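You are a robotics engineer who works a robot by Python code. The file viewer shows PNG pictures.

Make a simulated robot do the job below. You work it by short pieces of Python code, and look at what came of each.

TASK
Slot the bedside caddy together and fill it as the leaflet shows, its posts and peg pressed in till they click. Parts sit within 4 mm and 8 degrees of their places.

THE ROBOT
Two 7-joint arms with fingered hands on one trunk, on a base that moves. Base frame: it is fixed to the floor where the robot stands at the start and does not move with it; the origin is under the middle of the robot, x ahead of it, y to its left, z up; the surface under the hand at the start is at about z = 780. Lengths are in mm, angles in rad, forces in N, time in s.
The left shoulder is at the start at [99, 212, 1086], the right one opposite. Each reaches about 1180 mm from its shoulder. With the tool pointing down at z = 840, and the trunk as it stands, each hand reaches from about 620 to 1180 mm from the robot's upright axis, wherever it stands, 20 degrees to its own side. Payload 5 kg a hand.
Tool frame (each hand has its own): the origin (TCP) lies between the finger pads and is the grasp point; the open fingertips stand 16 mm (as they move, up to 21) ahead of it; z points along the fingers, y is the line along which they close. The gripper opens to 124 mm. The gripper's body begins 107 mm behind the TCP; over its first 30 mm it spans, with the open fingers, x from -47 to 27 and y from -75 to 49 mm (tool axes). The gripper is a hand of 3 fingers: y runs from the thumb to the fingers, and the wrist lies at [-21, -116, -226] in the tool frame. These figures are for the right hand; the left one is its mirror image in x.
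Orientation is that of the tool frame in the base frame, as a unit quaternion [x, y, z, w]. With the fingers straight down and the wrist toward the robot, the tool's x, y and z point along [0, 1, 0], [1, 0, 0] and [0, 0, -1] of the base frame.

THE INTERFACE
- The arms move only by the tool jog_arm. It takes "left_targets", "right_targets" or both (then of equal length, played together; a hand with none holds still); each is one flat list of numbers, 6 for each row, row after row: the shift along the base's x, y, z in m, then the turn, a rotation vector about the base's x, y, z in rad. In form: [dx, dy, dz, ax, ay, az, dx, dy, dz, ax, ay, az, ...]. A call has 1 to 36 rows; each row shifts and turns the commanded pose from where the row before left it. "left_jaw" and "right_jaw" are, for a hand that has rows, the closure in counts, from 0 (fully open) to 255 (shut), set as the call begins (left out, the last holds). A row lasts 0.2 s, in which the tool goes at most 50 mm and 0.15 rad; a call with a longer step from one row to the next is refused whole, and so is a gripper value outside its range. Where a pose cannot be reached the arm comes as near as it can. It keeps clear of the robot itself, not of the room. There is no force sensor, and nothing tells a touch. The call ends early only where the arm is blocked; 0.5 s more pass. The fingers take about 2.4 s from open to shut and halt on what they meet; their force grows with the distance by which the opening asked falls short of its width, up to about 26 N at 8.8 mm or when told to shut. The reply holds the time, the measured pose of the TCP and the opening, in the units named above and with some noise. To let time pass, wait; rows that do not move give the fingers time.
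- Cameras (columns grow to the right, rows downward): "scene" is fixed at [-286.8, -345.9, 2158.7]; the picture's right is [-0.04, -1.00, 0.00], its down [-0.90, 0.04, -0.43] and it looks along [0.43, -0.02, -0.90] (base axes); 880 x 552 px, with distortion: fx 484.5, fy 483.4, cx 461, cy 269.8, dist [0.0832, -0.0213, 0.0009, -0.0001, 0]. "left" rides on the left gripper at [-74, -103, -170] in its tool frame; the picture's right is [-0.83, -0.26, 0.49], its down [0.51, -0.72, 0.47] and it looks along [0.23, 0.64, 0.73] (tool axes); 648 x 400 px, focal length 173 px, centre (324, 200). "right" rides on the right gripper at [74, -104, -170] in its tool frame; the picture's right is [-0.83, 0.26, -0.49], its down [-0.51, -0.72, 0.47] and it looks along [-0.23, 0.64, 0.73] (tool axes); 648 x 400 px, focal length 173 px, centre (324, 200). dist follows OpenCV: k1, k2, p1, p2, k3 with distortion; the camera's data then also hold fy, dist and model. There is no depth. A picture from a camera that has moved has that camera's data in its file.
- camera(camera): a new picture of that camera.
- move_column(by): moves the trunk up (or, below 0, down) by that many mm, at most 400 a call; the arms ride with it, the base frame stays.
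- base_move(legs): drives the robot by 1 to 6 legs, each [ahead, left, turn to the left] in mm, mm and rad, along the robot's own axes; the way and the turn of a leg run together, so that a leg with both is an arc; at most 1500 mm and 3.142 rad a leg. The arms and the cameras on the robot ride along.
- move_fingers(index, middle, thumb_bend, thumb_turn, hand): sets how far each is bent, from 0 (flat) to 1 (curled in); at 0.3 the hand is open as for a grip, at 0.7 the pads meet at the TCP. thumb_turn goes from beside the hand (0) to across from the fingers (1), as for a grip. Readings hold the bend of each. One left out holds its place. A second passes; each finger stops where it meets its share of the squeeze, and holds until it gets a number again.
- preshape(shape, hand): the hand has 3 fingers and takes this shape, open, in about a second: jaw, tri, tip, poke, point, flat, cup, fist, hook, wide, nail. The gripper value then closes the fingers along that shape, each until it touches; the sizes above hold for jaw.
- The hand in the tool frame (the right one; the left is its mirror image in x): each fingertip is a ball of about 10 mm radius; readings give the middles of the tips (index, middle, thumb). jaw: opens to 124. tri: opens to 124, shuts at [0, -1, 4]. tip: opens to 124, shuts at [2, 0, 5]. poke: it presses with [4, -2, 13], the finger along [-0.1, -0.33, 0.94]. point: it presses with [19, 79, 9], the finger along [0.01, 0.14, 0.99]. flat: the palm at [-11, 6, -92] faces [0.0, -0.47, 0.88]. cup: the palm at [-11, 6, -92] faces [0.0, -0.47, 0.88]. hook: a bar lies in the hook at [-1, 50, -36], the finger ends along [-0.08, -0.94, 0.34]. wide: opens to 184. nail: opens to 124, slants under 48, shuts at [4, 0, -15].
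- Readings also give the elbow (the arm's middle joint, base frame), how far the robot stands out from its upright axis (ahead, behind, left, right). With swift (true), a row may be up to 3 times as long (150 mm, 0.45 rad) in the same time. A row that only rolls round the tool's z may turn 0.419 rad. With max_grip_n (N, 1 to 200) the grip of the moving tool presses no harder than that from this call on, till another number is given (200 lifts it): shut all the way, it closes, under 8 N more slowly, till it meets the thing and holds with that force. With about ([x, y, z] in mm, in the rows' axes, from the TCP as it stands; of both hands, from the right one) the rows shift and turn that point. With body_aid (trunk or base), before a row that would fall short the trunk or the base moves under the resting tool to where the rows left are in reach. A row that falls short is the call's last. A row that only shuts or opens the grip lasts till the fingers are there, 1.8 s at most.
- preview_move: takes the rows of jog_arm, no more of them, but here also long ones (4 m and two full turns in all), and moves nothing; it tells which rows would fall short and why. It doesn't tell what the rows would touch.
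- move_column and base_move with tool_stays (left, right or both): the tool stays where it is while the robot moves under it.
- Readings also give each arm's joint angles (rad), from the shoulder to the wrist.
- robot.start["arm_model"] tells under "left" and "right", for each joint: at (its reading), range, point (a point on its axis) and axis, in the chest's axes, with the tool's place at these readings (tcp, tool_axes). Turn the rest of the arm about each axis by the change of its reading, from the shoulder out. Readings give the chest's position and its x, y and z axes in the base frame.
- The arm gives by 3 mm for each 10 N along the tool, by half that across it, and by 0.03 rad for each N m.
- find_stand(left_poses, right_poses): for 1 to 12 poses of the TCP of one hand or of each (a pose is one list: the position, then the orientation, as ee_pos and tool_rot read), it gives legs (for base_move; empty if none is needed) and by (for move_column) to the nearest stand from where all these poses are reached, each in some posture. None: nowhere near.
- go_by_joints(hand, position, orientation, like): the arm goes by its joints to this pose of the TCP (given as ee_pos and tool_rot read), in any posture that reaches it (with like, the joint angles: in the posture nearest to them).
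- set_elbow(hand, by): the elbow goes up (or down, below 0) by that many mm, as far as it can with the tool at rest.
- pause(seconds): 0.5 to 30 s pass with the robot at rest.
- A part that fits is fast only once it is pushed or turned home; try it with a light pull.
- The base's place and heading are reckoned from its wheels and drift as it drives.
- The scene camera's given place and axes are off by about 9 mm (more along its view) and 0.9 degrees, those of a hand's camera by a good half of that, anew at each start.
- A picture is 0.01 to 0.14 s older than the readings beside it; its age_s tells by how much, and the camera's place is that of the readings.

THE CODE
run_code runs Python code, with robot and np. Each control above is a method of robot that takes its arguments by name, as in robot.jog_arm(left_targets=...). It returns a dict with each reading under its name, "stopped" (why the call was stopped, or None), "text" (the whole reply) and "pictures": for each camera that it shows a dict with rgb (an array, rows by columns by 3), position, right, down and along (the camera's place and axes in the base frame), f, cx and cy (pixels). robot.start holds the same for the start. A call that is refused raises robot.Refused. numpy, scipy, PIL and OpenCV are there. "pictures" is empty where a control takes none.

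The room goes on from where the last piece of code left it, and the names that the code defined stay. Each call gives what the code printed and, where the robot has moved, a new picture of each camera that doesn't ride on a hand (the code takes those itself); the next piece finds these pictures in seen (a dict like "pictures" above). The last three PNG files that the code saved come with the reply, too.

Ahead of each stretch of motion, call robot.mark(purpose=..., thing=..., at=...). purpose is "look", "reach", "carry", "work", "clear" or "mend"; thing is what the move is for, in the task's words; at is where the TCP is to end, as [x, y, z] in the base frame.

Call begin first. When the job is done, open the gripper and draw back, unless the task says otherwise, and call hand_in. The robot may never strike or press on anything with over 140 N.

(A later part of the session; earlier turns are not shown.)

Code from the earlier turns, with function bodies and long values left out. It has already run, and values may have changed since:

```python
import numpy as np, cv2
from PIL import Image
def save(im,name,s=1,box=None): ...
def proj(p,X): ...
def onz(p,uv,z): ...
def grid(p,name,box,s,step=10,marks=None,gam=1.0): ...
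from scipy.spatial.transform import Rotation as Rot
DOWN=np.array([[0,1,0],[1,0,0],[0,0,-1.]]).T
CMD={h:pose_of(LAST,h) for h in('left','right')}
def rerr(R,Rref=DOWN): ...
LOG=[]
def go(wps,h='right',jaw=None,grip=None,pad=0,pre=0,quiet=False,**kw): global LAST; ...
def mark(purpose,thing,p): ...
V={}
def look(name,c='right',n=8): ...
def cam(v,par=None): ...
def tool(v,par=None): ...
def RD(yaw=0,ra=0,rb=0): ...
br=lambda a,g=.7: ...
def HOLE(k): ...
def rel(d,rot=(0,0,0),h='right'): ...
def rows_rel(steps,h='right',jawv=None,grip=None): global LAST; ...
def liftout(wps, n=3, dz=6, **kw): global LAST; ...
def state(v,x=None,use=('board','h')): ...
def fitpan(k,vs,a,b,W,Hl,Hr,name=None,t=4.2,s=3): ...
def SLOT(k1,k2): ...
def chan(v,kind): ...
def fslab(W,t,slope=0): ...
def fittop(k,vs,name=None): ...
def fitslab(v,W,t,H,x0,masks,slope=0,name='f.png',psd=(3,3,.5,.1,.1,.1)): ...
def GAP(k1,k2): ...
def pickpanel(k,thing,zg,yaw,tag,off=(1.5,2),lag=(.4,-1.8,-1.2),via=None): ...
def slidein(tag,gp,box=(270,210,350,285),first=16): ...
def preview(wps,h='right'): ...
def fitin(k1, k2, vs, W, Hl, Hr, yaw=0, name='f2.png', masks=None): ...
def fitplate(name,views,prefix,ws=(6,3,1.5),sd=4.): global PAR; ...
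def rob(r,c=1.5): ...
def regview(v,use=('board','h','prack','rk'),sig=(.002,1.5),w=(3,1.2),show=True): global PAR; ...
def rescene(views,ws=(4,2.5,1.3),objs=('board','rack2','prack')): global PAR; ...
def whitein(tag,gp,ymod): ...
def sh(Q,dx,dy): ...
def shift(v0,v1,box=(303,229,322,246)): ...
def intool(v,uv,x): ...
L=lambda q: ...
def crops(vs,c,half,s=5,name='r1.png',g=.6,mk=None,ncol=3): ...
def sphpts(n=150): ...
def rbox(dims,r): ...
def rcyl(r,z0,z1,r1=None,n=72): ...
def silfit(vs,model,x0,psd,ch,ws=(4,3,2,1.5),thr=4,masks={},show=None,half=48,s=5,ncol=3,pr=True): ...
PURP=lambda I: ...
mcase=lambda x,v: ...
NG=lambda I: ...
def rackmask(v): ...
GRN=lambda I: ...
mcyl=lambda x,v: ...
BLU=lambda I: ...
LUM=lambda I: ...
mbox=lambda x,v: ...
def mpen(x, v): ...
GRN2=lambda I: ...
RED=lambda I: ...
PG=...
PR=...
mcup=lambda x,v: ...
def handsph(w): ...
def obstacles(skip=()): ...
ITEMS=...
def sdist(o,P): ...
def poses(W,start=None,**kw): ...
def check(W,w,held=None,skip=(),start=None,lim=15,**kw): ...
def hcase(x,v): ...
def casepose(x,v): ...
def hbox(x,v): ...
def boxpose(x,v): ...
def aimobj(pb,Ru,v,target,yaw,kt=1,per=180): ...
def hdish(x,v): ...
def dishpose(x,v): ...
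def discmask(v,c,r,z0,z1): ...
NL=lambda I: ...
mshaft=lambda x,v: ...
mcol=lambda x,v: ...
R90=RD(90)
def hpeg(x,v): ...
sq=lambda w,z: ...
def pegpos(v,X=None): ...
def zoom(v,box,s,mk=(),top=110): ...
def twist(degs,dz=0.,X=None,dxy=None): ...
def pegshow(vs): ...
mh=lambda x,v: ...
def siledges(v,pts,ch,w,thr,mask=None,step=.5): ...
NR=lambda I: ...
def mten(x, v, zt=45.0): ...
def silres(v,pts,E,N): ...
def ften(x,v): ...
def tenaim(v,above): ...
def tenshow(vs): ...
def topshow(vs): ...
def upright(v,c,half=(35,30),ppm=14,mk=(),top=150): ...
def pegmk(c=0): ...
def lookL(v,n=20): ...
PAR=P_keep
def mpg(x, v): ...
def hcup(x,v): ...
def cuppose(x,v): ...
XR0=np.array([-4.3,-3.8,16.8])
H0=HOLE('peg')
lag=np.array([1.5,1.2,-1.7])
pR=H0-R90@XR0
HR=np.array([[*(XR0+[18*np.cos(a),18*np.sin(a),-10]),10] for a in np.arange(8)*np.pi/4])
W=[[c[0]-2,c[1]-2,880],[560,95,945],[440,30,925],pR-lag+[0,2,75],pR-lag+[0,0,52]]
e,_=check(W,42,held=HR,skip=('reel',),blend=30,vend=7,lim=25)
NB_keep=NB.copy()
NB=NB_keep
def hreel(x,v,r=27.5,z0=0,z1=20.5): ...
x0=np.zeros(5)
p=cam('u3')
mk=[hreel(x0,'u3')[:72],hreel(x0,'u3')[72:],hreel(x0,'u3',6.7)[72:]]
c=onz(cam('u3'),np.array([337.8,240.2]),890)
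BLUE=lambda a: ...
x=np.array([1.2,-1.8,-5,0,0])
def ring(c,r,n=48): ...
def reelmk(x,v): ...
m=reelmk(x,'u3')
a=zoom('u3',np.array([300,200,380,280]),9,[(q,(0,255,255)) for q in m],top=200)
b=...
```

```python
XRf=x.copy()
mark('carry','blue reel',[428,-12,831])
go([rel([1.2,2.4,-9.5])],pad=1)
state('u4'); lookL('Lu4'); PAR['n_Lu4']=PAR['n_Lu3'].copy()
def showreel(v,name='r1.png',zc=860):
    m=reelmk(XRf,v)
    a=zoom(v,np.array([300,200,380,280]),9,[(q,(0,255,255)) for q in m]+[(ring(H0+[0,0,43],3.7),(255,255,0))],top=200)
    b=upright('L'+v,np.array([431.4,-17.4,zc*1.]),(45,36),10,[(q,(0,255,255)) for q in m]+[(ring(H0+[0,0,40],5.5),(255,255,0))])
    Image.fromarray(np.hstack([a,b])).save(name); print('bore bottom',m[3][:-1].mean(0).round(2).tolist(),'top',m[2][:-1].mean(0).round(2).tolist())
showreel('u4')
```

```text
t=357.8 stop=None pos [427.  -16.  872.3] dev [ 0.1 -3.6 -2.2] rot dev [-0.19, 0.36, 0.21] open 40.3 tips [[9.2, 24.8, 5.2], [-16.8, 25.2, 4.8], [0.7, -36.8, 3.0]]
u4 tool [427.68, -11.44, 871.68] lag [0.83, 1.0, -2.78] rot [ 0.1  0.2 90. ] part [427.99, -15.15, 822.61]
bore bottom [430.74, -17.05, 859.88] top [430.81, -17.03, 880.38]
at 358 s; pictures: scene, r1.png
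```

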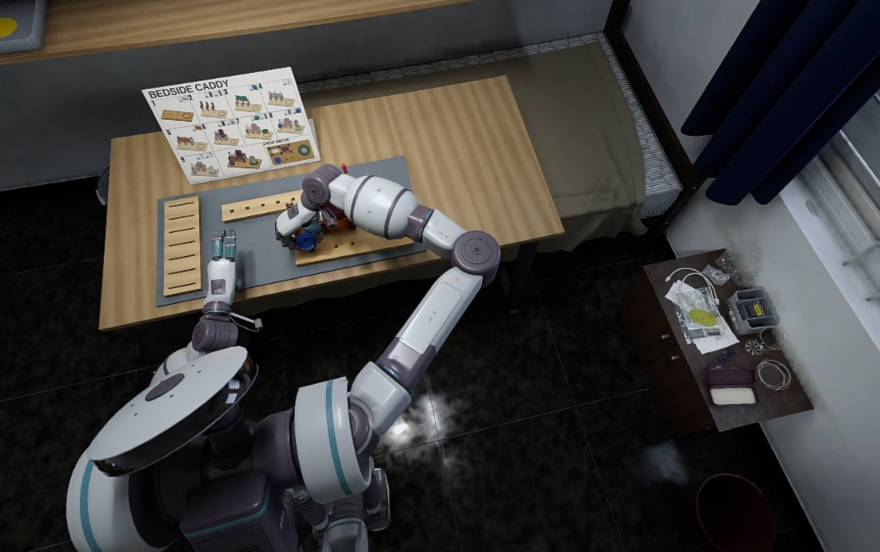

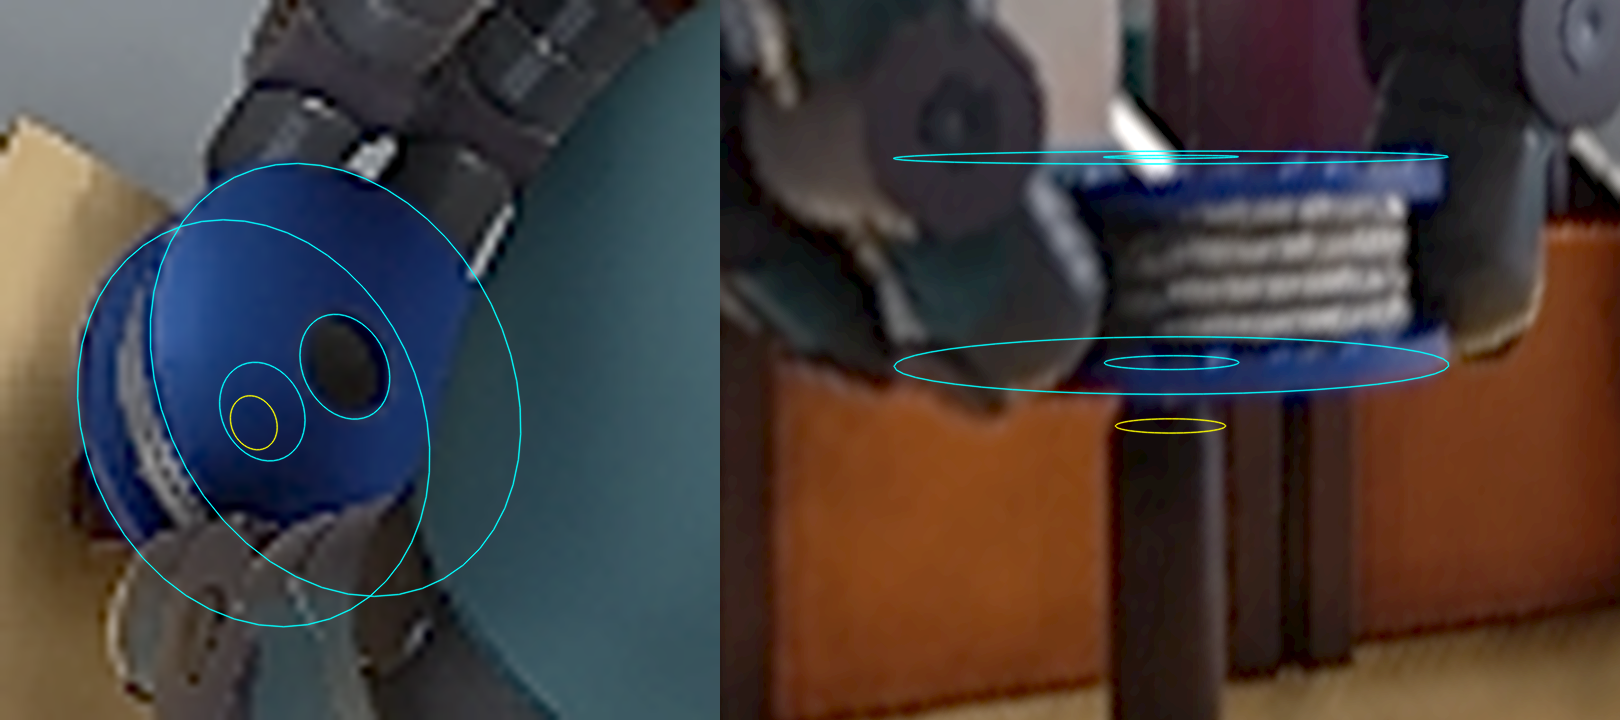

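```python
rows_rel([[0.3,0,-3],[0,0,-4],[0,0,-5],[0,0,-5]])
state('u5'); lookL('Lu5'); PAR['n_Lu5']=PAR['n_Lu3'].copy(); showreel('u5',zc=845)
```

```text
t=358.9 stop=None pos [426.2 -15.1 854.8] dev [-1.  -2.6 -2.7] rot dev [-0.08, 0.35, 0.09] open 40.3 tips [[9.2, 24.8, 5.2], [-16.8, 25.2, 4.8], [0.7, -36.8, 3.0]]
u5 tool [427.53, -11.06, 855.43] lag [0.37, 1.38, -2.03] rot [ 0.2  0.3 90. ] part [427.77, -14.78, 806.36]
bore bottom [430.57, -16.68, 843.63] top [430.67, -16.65, 864.13]
at 359 s; pictures: scene, r1.png
```

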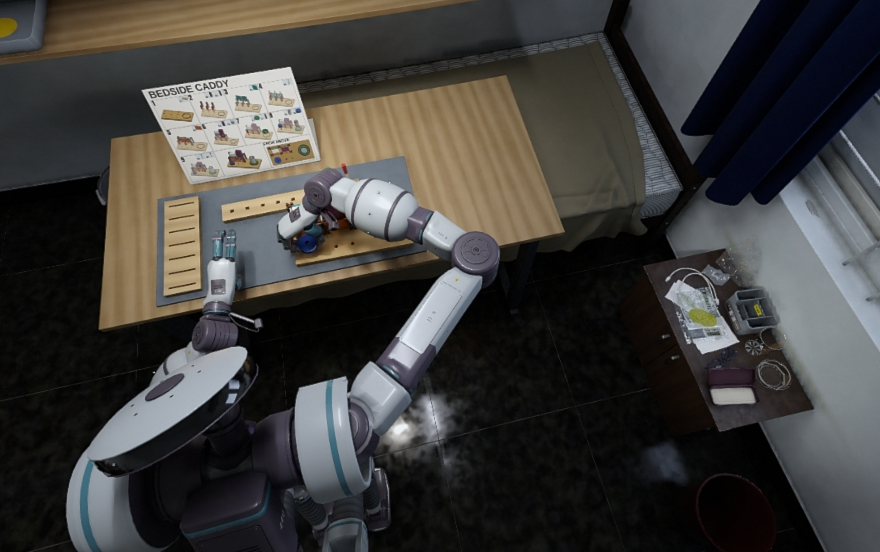

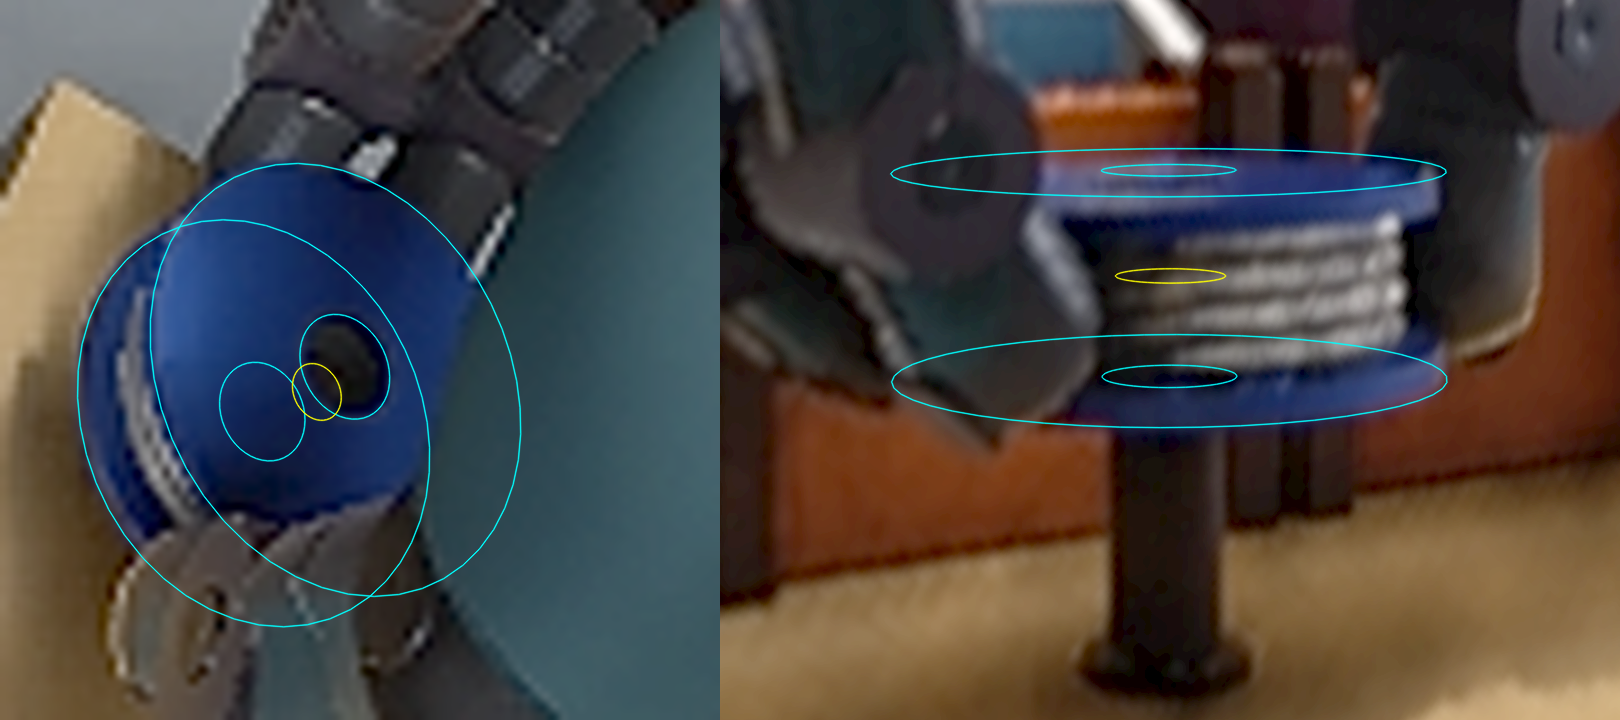

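```python
rows_rel([[0.3,-0.3,-5],[0.2,-0.2,-8],[0,0,-7],[0,0,-3.5],[0,0,-1.5]])
state('u6'); lookL('Lu6'); PAR['n_Lu6']=PAR['n_Lu3'].copy(); showreel('u6',zc=835)
for h_,c_,r_ in LOG[-60:]:
    if h_=='right' and 55<r_['right_opening']<100: print(r_['right_opening'],r_['right_fingertips'])
```

```text
t=360.4 stop=None pos [427.3 -15.3 830.3] dev [-0.3 -2.4 -2.2] rot dev [-0.08, 0.35, 0.09] open 39.2 tips [[8.0, 23.5, 5.8], [-15.0, 25.1, 4.3], [1.0, -37.4, 4.8]]
u6 tool [428.21, -10.77, 830.29] lag [0.56, 2.17, -2.17] rot [ 0.1  0.2 90. ] part [428.53, -14.5, 781.22]
bore bottom [431.27, -16.39, 818.49] top [431.34, -16.36, 838.99]
73.7 [[8.6, 47.2, 4.7], [-15.0, 47.2, 4.4], [-0.8, -48.5, 4.1]]
73.7 [[8.6, 47.2, 4.7], [-15.0, 47.2, 4.4], [-0.8, -48.5, 4.1]]
77.9 [[9.0, 49.4, 4.8], [-15.4, 49.0, 4.9], [0.1, -49.8, 4.0]]
99.1 [[8.2, 59.4, 4.6], [-15.1, 59.2, 5.6], [-0.1, -60.9, 3.6]]
84.1 [[8.7, 49.6, 5.2], [-15.3, 50.2, 5.4], [0.7, -52.3, 4.0]]
84.1 [[8.7, 49.6, 5.2], [-15.3, 50.2, 5.4], [0.7, -52.3, 4.0]]
82.5 [[7.7, 49.1, 4.5], [-15.3, 47.8, 5.2], [-0.2, -51.1, 3.9]]
82.5 [[7.7, 49.1, 4.5], [-15.3, 47.8, 5.2], [-0.2, -51.1, 3.9]]
at 360 s; pictures: scene, r1.png
```

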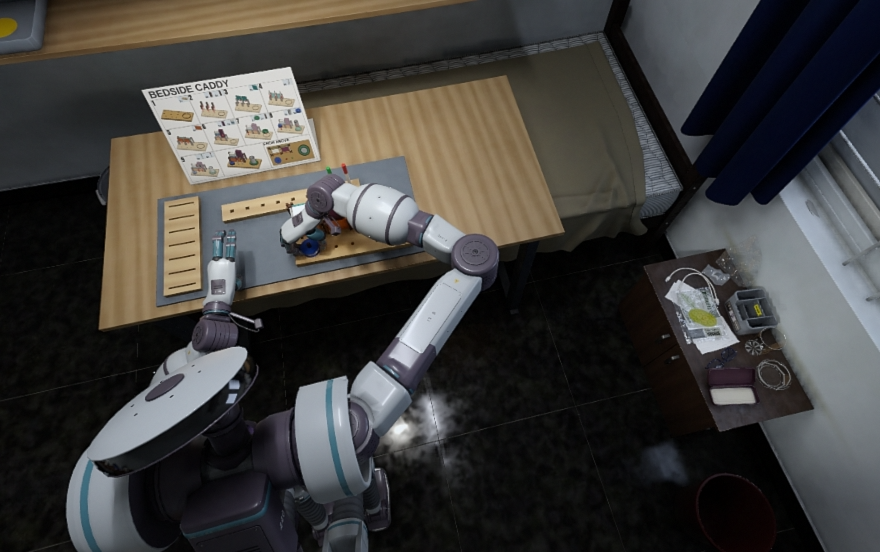

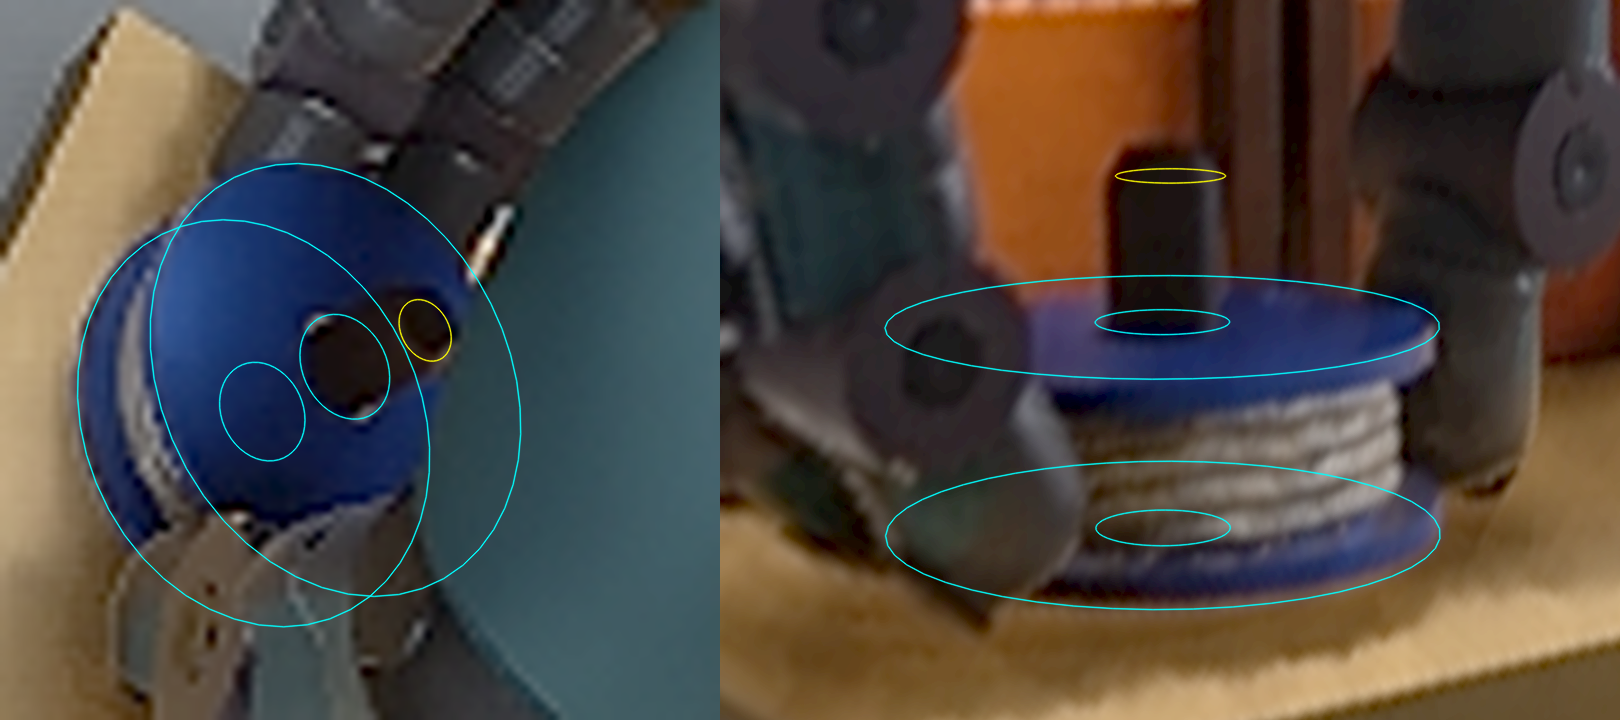

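```python
ITEMS['reel']=('cyl',np.array([431.5,-17.2]),27.5,815,837)
XP=np.array([-3.7,2.0,0])
HG,HR=HOLE('green'),HOLE('red'); print(HG,HR,PG,PR)
for yaw in (0,30,45,60,90):
    R=RD(yaw); 
    for dz in (20,):
        print('yaw',yaw,'dz',dz)
        p=np.array(PG[:3])-[0,0,dz]-R@XP
        check([(p,R)],28,skip=('green',),start=(p+[0,0,60],R),lim=25)
        old=ITEMS['green']; ITEMS['green']=('cyl',HG[:2],5.5,813,935)
        p=np.r_[HG[:2],935-dz]-R@XP; check([(p,R)],28,skip=('green',),start=(p+[0,0,60],R),lim=25)
        p=np.r_[HR[:2],935-dz]-R@XP; check([(p,R)],28,start=(p+[0,0,60],R),lim=25)
        ITEMS['green']=old
```

```text
[ 424.2 -140.   813.5] [426.  -90.2 813.5] [ 632.8 -121.9  930.6    0.3    0.2    5.2   39.4] [ 633.4 -168.7  930.4    1.4    0.2    5.3   38.7]
yaw 0 dz 20
4 rows {('hand', 'red'): (24.6, 3.8, 6)}
4 rows {('hand', 'case'): (12.4, 3.8, 3)}
4 rows {('hand', 'case'): (10.8, 3.8, 9)}
yaw 30 dz 20
4 rows {}
4 rows {('hand', 'case'): (8.1, 3.8, 9)}
4 rows {('hand', 'case'): (8.0, 3.8, 9)}
yaw 45 dz 20
4 rows {('hand', 'red'): (18.7, 2.8, 13)}
4 rows {('hand', 'case'): (11.6, 3.8, 9)}
4 rows {('hand', 'case'): (12.6, 3.8, 9), ('hand', 'green'): (19.2, 2.8, 13)}
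yaw 60 dz 20
4 rows {('hand', 'red'): (9.8, 2.8, 13)}
4 rows {('hand', 'case'): (18.1, 3.8, 9)}
4 rows {('hand', 'green'): (9.9, 3.8, 14), ('hand', 'case'): (23.0, 3.8, 9)}
yaw 90 dz 20
4 rows {('hand', 'red'): (-4.9, 3.8, 13)}
4 rows {}
4 rows {('hand', 'green'): (-2.4, 3.8, 13)}
at 360 s; pictures: none, as the robot has not moved
```

```python
R50=RD(50)
pg=np.array(PG[:3])-[0,0,20]-R50@XP
p0=CMD['right'][0].copy()
W1=[(p0+[-2,0,62],R90)]
W2=[(np.array([432,-22,975.]),RD(84)),(np.array([470,-45,1012.]),RD(76)),(np.array([600,-112,1005.]),RD(54)),(pg+[-1,0,48],R50)]
check(W1,78,skip=('reel','peg')); check(W2,60,start=W1[-1],lim=25,blend=40)
preview(W1+W2+[(pg,R50)])
```

```text
4 rows {('hand', 'board'): (5.8, 0.0, 0)}
11 rows {}
every row is in reach
right fingertips at the last pose, as now bent (base frame): [[645.0, 29.0, 904.0], [665.0, 19.0, 904.0], [622.0, -28.0, 905.0]]
at 360 s; pictures: scene
```

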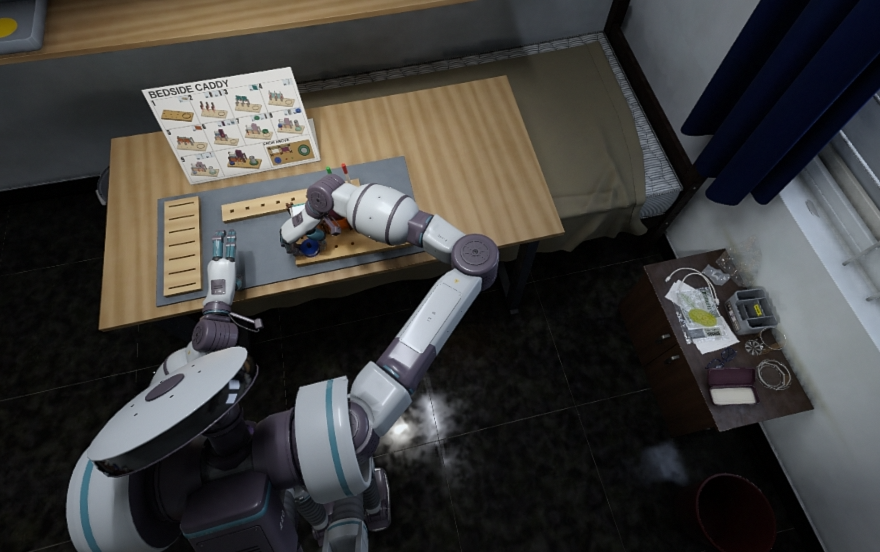

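```python
mark('clear','blue reel',W1[-1][0]); rows_rel([[0,-1,.6],[0,-1.5,.4],[0,-1.5,0],[0,0,0]],jawv=98)
state('u7'); lookL('Lu7'); PAR['n_Lu7']=PAR['n_Lu3'].copy()
mk=[(ring(H0+[0,0,z],r),(0,255,255)) for z,r in((2.5,27.5),(23,27.5))]
a=zoom('u7',np.array([290,190,390,290]),7.2,mk,top=200); b=upright('Lu7',np.array([431.4,-17.4,835.]),(45,36),10,mk)
Image.fromarray(np.hstack([a,b])).save('r1.png')
```

```text
t=361.7 stop=None pos [426.  -19.4 830.9] dev [-1.7 -2.5 -2.6] rot dev [-0.08, 0.35, 0.09] open 74.0 tips [[7.7, 46.9, 4.3], [-16.3, 46.5, 4.2], [-0.1, -51.7, 3.6]]
u7 tool [428.21, -15.58, 831.09] lag [0.55, 1.36, -2.38] rot [ 0.   0.2 90. ] part [428.54, -19.32, 782.01]
at 362 s; pictures: scene, r1.png
```

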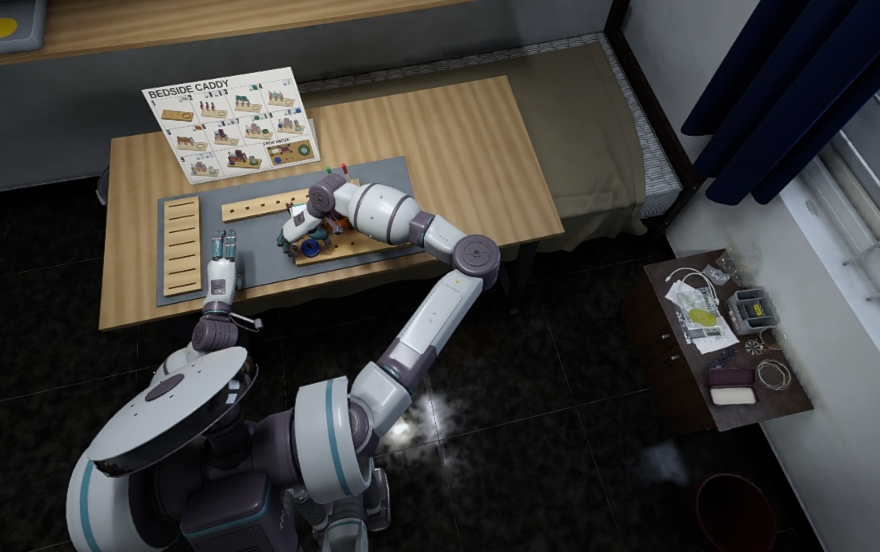

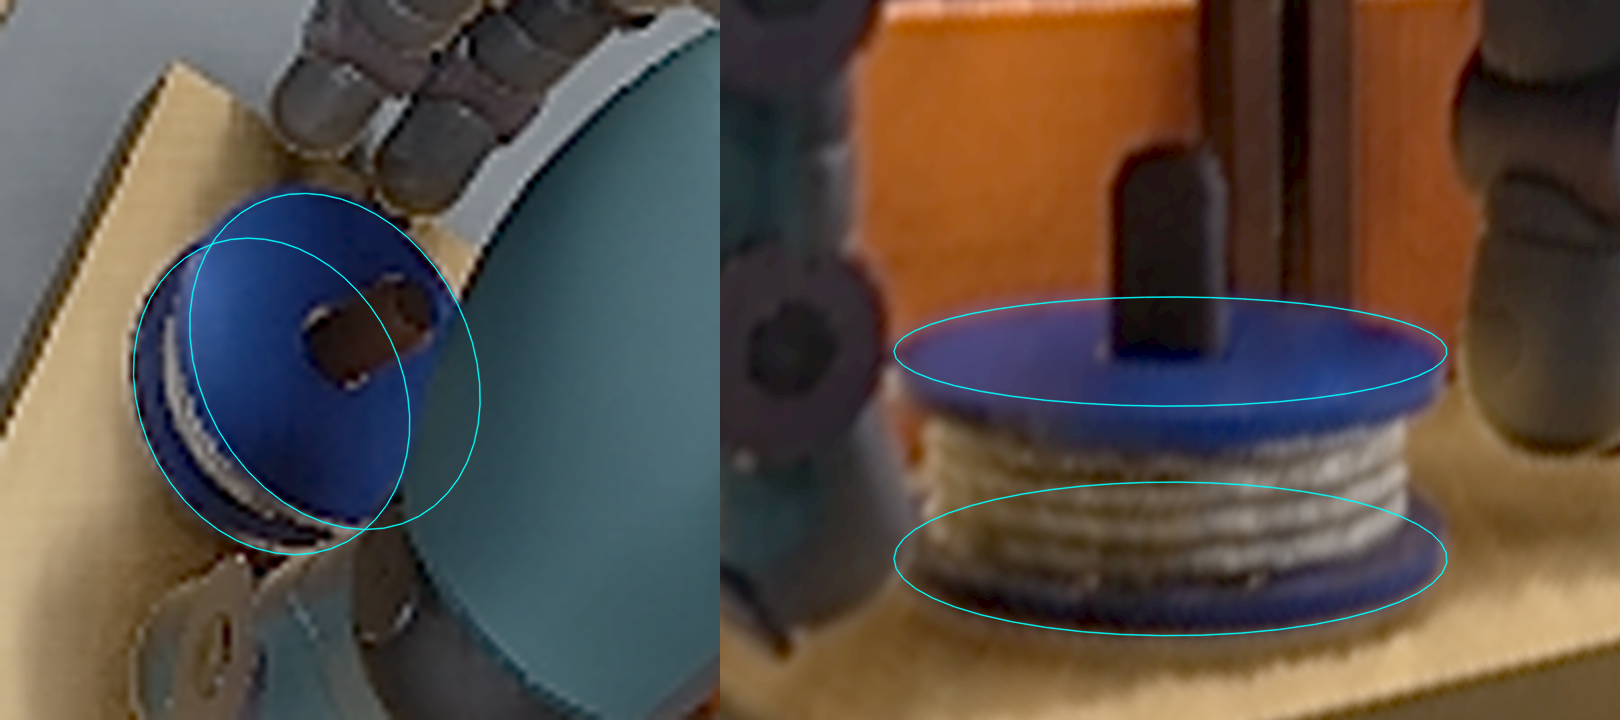

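```python
p0=CMD['right'][0].copy()
go([(p0+[-1,0,50],R90)],vend=40)
mark('reach','green pen',pg)
W2=[(np.array([428,-20,975.]),RD(86)),(np.array([470,-45,1012.]),RD(76)),(np.array([600,-112,1005.]),RD(54)),(pg+[-1,0,48],R50)]
go(W2,jaw=190,blend=40,pad=1)
look('g1',n=12); regview('g1'); print(tool('g1')[0],tool('g1')[0]-CMD['right'][0],rerr(tool('g1')[1]))
save(br(V['g1']['rgb'],.6),'r1.png',2)
```

```text
t=362.8 stop=None pos [426.2 -20.6 881.8] dev [-0.5 -3.6 -1.7] rot dev [-0.08, 0.35, 0.09] open 75.9 tips [[8.2, 47.6, 4.8], [-15.0, 48.6, 4.3], [0.1, -49.2, 3.6]]
t=365.6 stop=None pos [ 626.4 -124.5  957. ] dev [-1.3 -3.4 -1.6] rot dev [0.31, 0.11, 0.26] open 32.8 tips [[7.9, 25.0, 5.1], [-14.3, 25.1, 5.0], [0.4, -27.4, 2.3]]
g1 view corr [0.02, -0.01, -0.07] [1.14, 2.79, 0.47] n 308 res 0.13
[ 627.1 -121.6  957.4] [-0.5 -0.6 -1.2] [ 0.2 -0.1 50.2]
at 366 s; pictures: scene, r1.png
```

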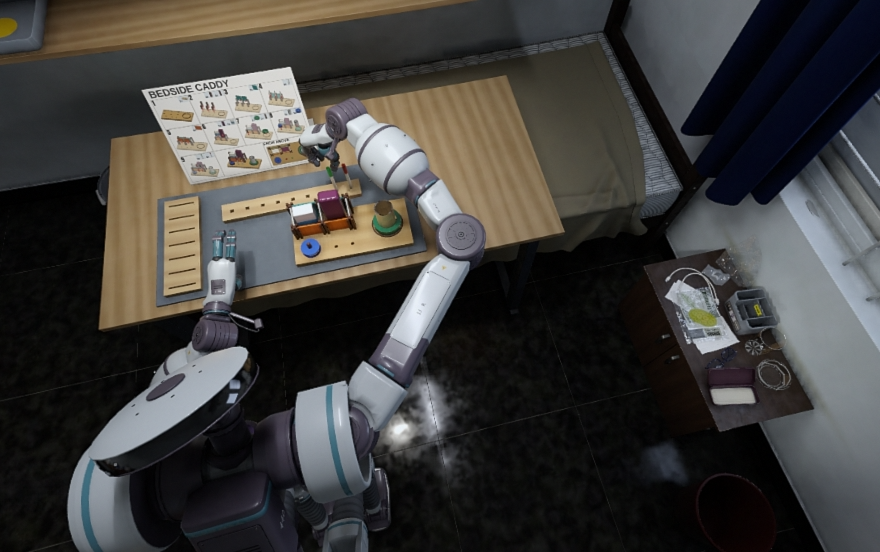

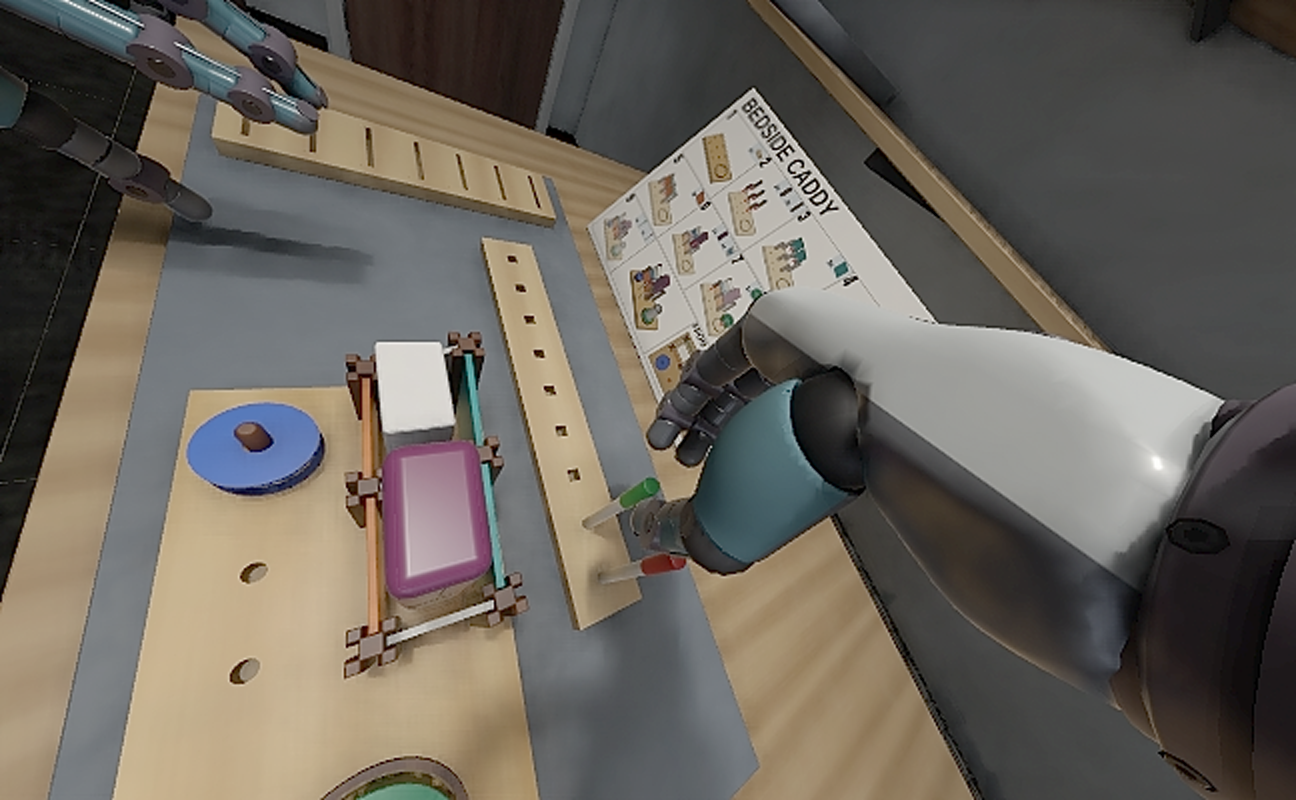

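```python
xg=silfit(['g1'],mpen,PG,[1,1,.5,.5,.5,.1,1],GRN2,ws=(2,1.5),show=None)
xr=silfit(['g1'],mpen,PR,[1,1,.5,.5,.5,.1,1],RED,ws=(2,1.5),show=None)
def penmk(x,L=121.7):
    Q=Rot.from_rotvec(np.radians([-x[4],x[3],0])).as_matrix()
    return [ring([0,0,-z],r)@Q.T+x[:3] for z,r in((0,5.2),(39,5.2),(L,4.5))]
a=zoom('g1',np.array([280,225,360,305]),9,[(q,(0,255,255)) for q in penmk(PG)+penmk(PR)],top=200)
Image.fromarray(a).save('r1.png')
import os; print([f for f in os.listdir('.') if f.endswith('.png')]); print(list(V)[:60])
```

```text
fit [633.011, -121.424, 930.708, 0.154, -0.112, 5.33, 38.59] sd [0.34, 0.1, 0.47, 0.44, 0.21, 0.05, 0.55] [('g1', 105, 0.14)]
fit [632.865, -168.562, 930.377, 1.052, -0.539, 5.555, 36.942] sd [0.35, 0.1, 0.47, 0.45, 0.23, 0.05, 0.52] [('g1', 93, 0.15)]
['r3.png', 'p3.png', 'b4.png', 'r1.png', 'e2.png', 'r.png', 'f3.png', 'g3.png', 'p2.png', 's.png', 'f2.png', 's2.png', 'l.png', 'p4.png', 'lf2.png', 'lf.png', 'r2.png', 'r0.png', 'b5.png', 'f.png']
['a1', 'R0', 'L0', 'S0', 'R1', 'L1', 'S1', 'a2', 'b1', 'b2', 'b3', 'S2', 'b4', 'b5', 'c1', 'c2', 'c3', 'c4', 'c5', 'c6', 'c7', 'd1', 'd2', 'd3', 'd4', 'd5', 'd6', 'd7', 'd8', 'e1', 'e2', 'e3', 'e4p', 'e5p', 'e5q', 'f1', 'f2', 'f3', 'f4', 'f5i', 'f5p', 'f5q', 'g1', 'g2', 'g3', 'g4', 'g5i', 'g5p', 'g5q', 'g5r', 'h1', 'h2', 'h3', 'h4', 'h5i', 'h5p', 'h5q', 'i1', 'i2', 'i3']
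at 366 s; pictures: r1.png
```

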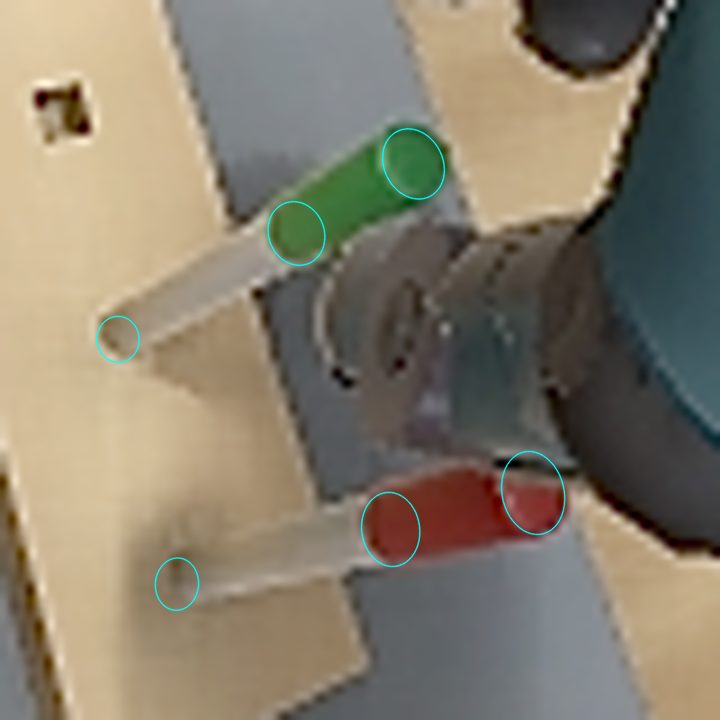

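```python
a=Image.open('lf2.png'); print(a.size); a.save('r2.png'); b=Image.open('lf.png'); print(b.size); b.save('r3.png')
```

```text
(1470, 1050)
(1470, 1050)
at 366 s; pictures: r2.png, r3.png
```

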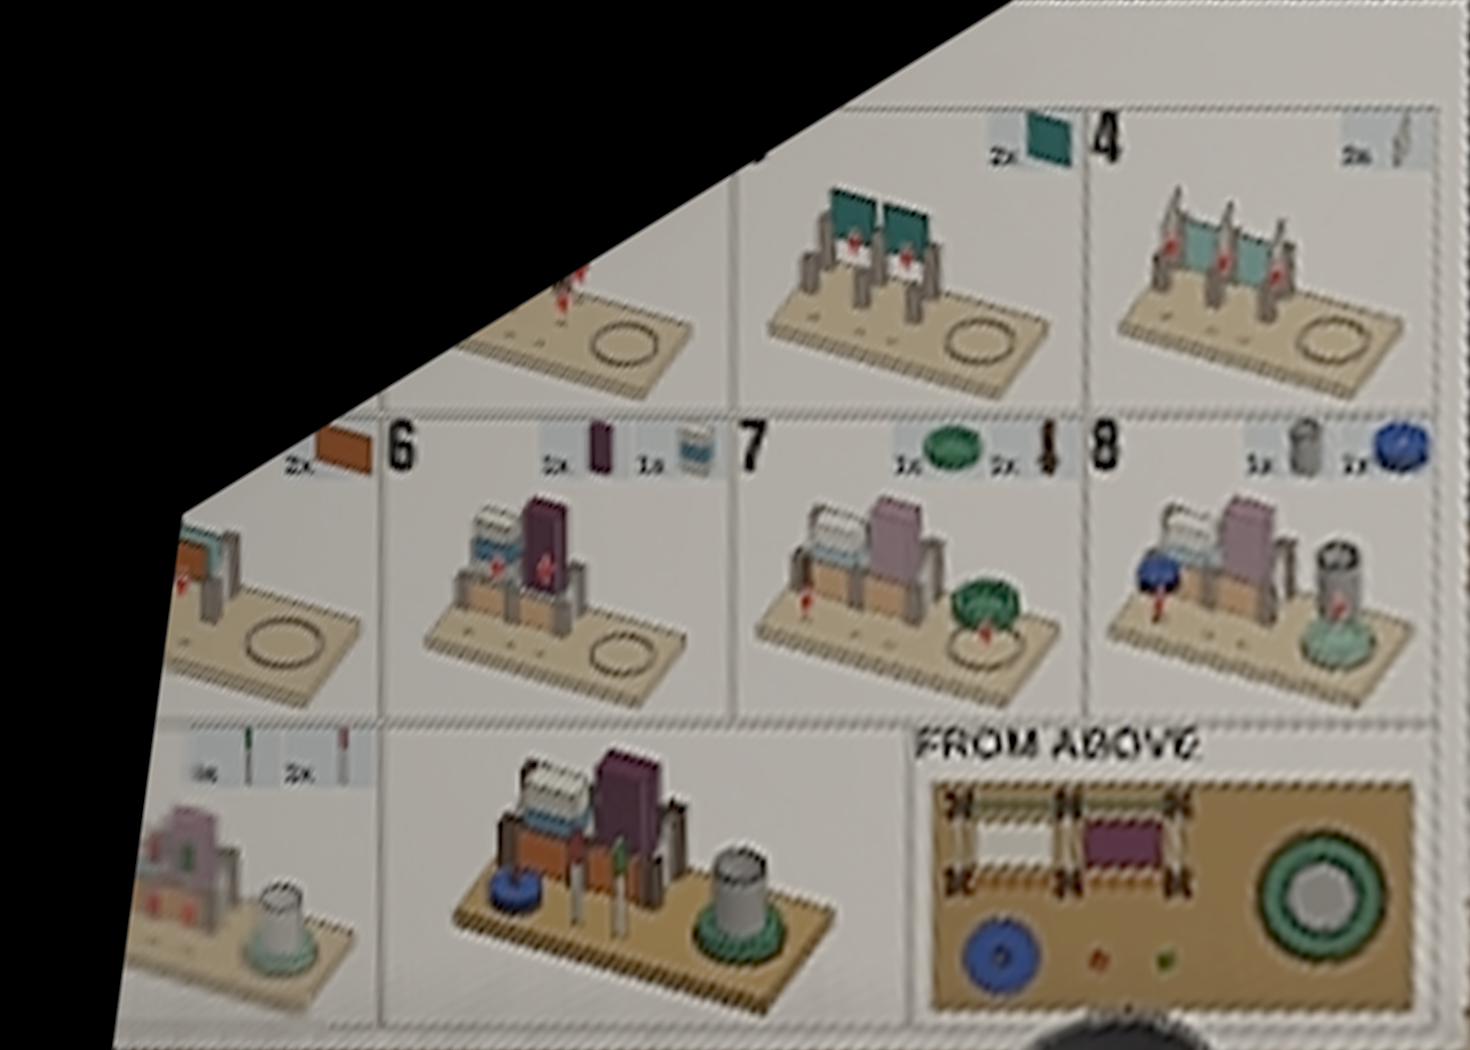

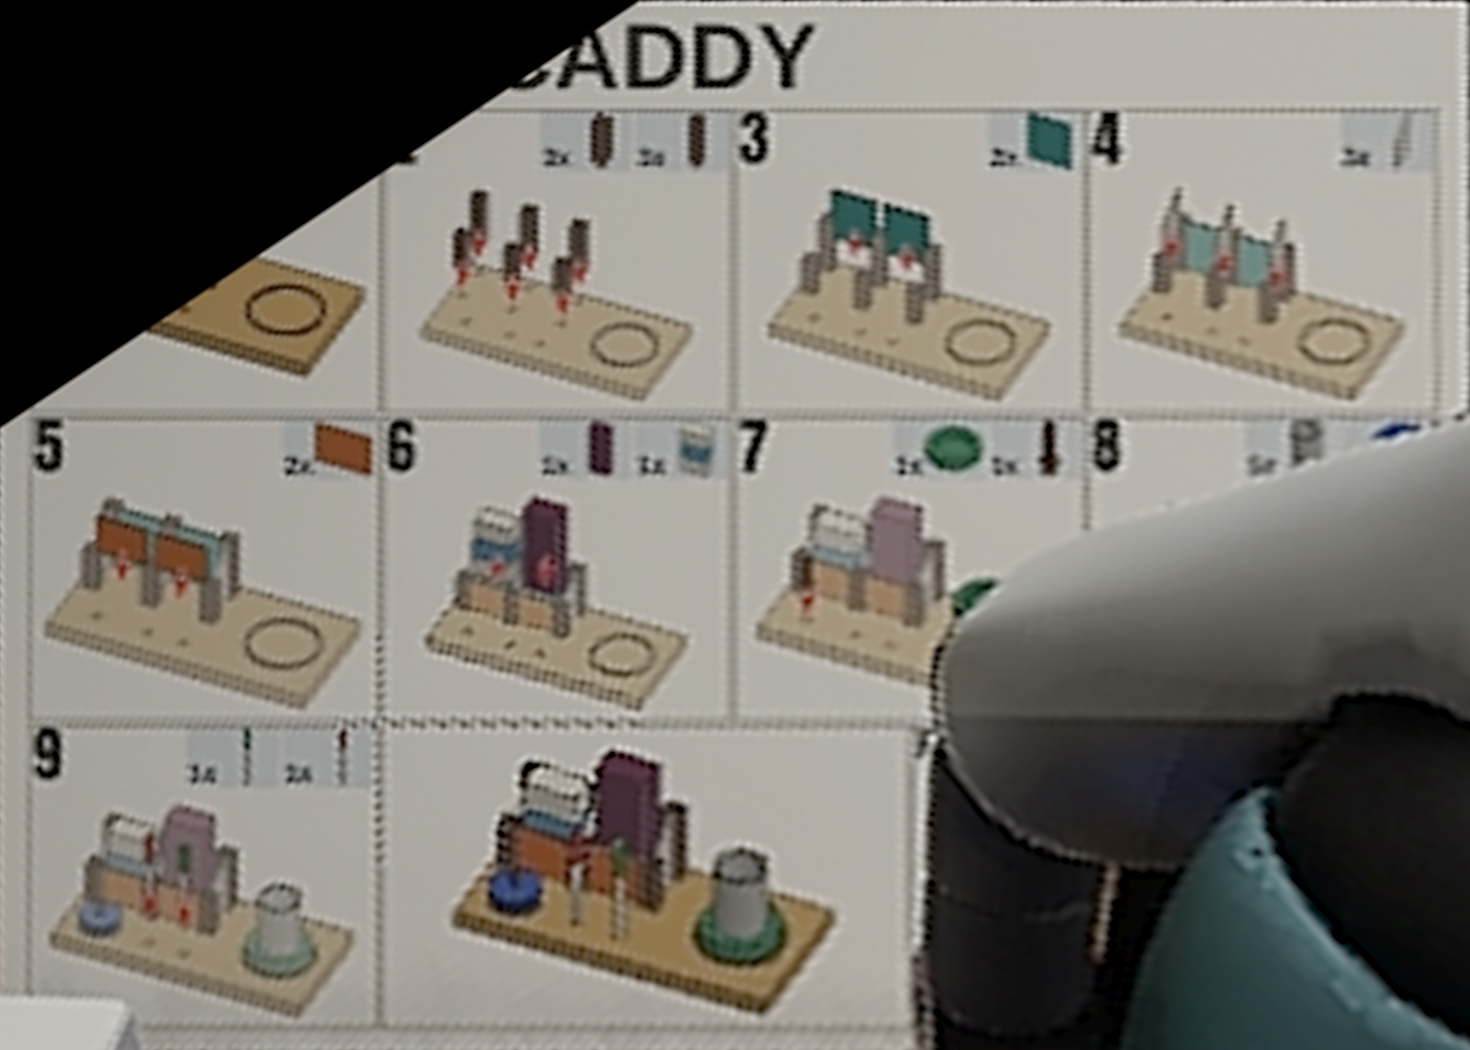

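```python
V['pg1']=V['g1']; PAR['n_pg1']=PAR['n_g1']
PG2=np.array([632.9,-121.55,930.6,.2,0,5.2,39])
tg=PG2[:3]-[0,0,21]-R50@XP; d=tg-tool('pg1')[0]; print(d)
go([rel([d[0],d[1],-14]),rel(d)],pad=1,vend=8)
look('pg2',n=12); regview('pg2'); P_,Rt=tool('pg2'); print(P_,P_-CMD['right'][0],rerr(Rt),'pen in tool',Rt.T@(PG2[:3]-[0,0,24]-P_))
a=zoom('pg2',np.array([280,205,360,285]),9,[(q,(0,255,255)) for q in penmk(PG2)+penmk(PR)],top=200)
Image.fromarray(a).save('r1.png')
```

```text
[  1.6   0.9 -47.8]
t=366.7 stop=None pos [ 629.1 -123.4  908.4] dev [-0.2 -3.3 -2.4] rot dev [0.31, 0.11, 0.26] open 32.8 tips [[7.9, 25.0, 5.1], [-14.3, 25.1, 5.0], [0.4, -27.4, 2.3]]
pg2 view corr [-0.08, -0.12, -0.05] [0.93, 3.03, 1.12] n 329 res 0.13
[ 629.3 -120.   908.6] [-0.   0.1 -2.2] [ 0.2 -0.1 50.2] pen in tool [-3.8  1.1  2. ]
at 367 s; pictures: scene, r1.png
```

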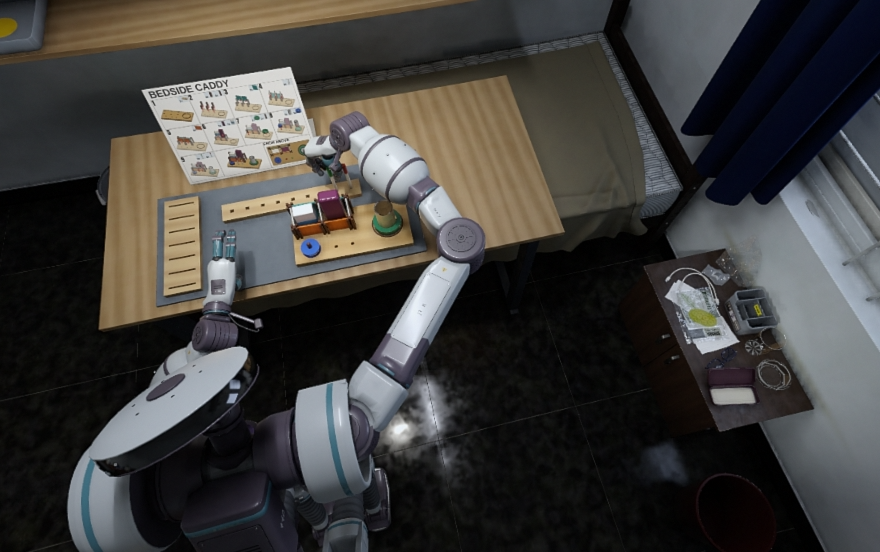

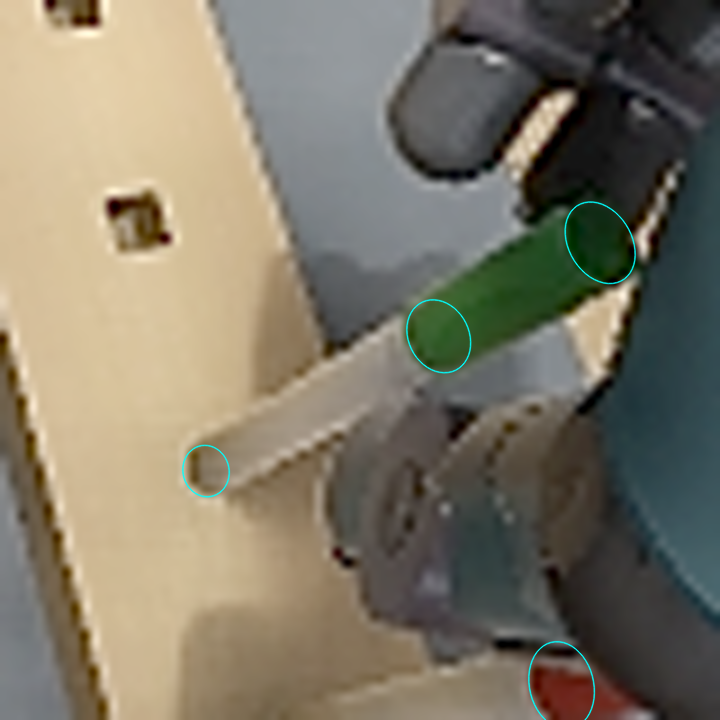

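```python
rows_rel([[0,0,0]],jawv=255,grip=6)
look('pg3',n=12); regview('pg3'); P_,Rt=tool('pg3'); print(P_,P_-CMD['right'][0],rerr(Rt))
a=zoom('pg3',np.array([280,205,360,285]),9,[(q,(0,255,255)) for q in penmk(PG2)+penmk(PR)],top=200)
Image.fromarray(a).save('r1.png')
```

```text
t=368.7 stop=None pos [ 628.5 -123.2  908.5] dev [-0.8 -3.1 -2.3] rot dev [0.31, 0.11, 0.26] open 2.9 tips [[8.4, 5.4, 4.0], [-14.8, 11.1, 5.0], [-0.4, -13.5, 3.7]]
pg3 view corr [-0.09, -0.15, -0.06] [0.88, 2.97, 1.27] n 327 res 0.13
[ 629.3 -119.9  909.4] [-0.   0.2 -1.4] [ 0.1 -0.1 50.2]
at 369 s; pictures: scene, r1.png
```

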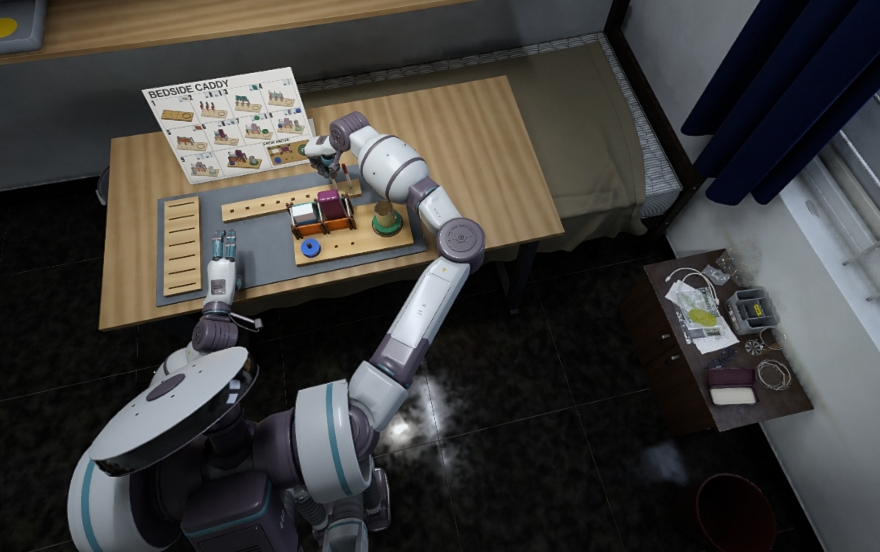

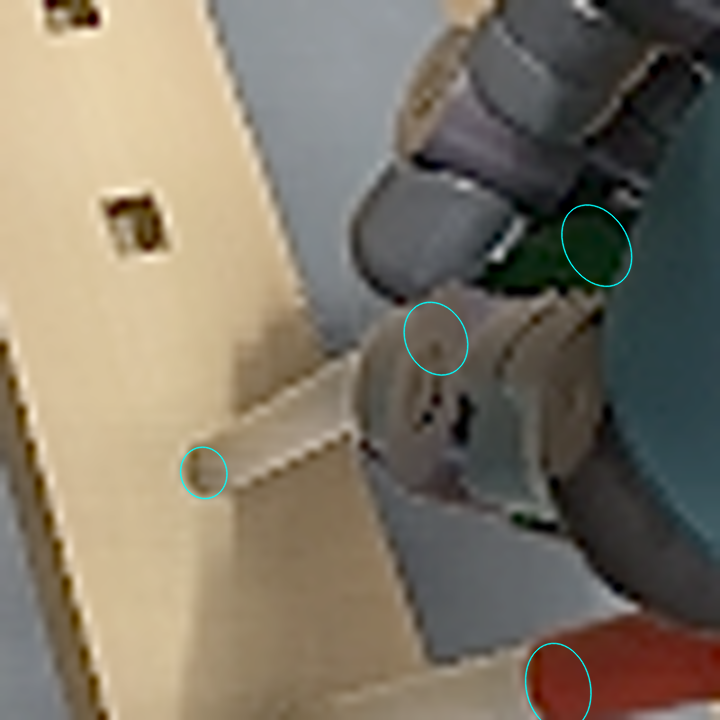

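```python
mark('carry','green pen',np.r_[HG[:2],914]-R50@XP)
rows_rel([[0,0,4],[0,0,7],[0,0,9],[0,0,12],[0,0,13],[0,0,8]])
look('pg4',n=16); regview('pg4'); P_,Rt=tool('pg4'); print(P_,P_-CMD['right'][0],rerr(Rt))
xx=PG2.copy(); xx[:3]+=P_-tool('pg3')[0]
a=zoom('pg4',np.array([280,205,360,285]),9,[(q,(0,255,255)) for q in penmk(xx)+penmk(xx,134)[2:]],top=200)
b=zoom('pg4',np.array([280,205,360,285]),9,[],top=255)
Image.fromarray(np.hstack([a,b])).save('r1.png')
```

```text
t=370.3 stop=None pos [ 629.  -122.2  962.4] dev [-0.3 -2.1 -1.4] rot dev [0.31, 0.11, 0.26] open 2.6 tips [[8.4, 5.4, 4.0], [-15.4, 10.1, 5.6], [-0.4, -13.5, 3.7]]
pg4 view corr [0.01, -0.09, -0.02] [-0.13, 2.65, -0.43] n 302 res 0.13
[ 630.1 -119.8  962. ] [ 0.8  0.3 -1.9] [ 0.1 -0.1 50.2]
at 370 s; pictures: scene, r1.png
```

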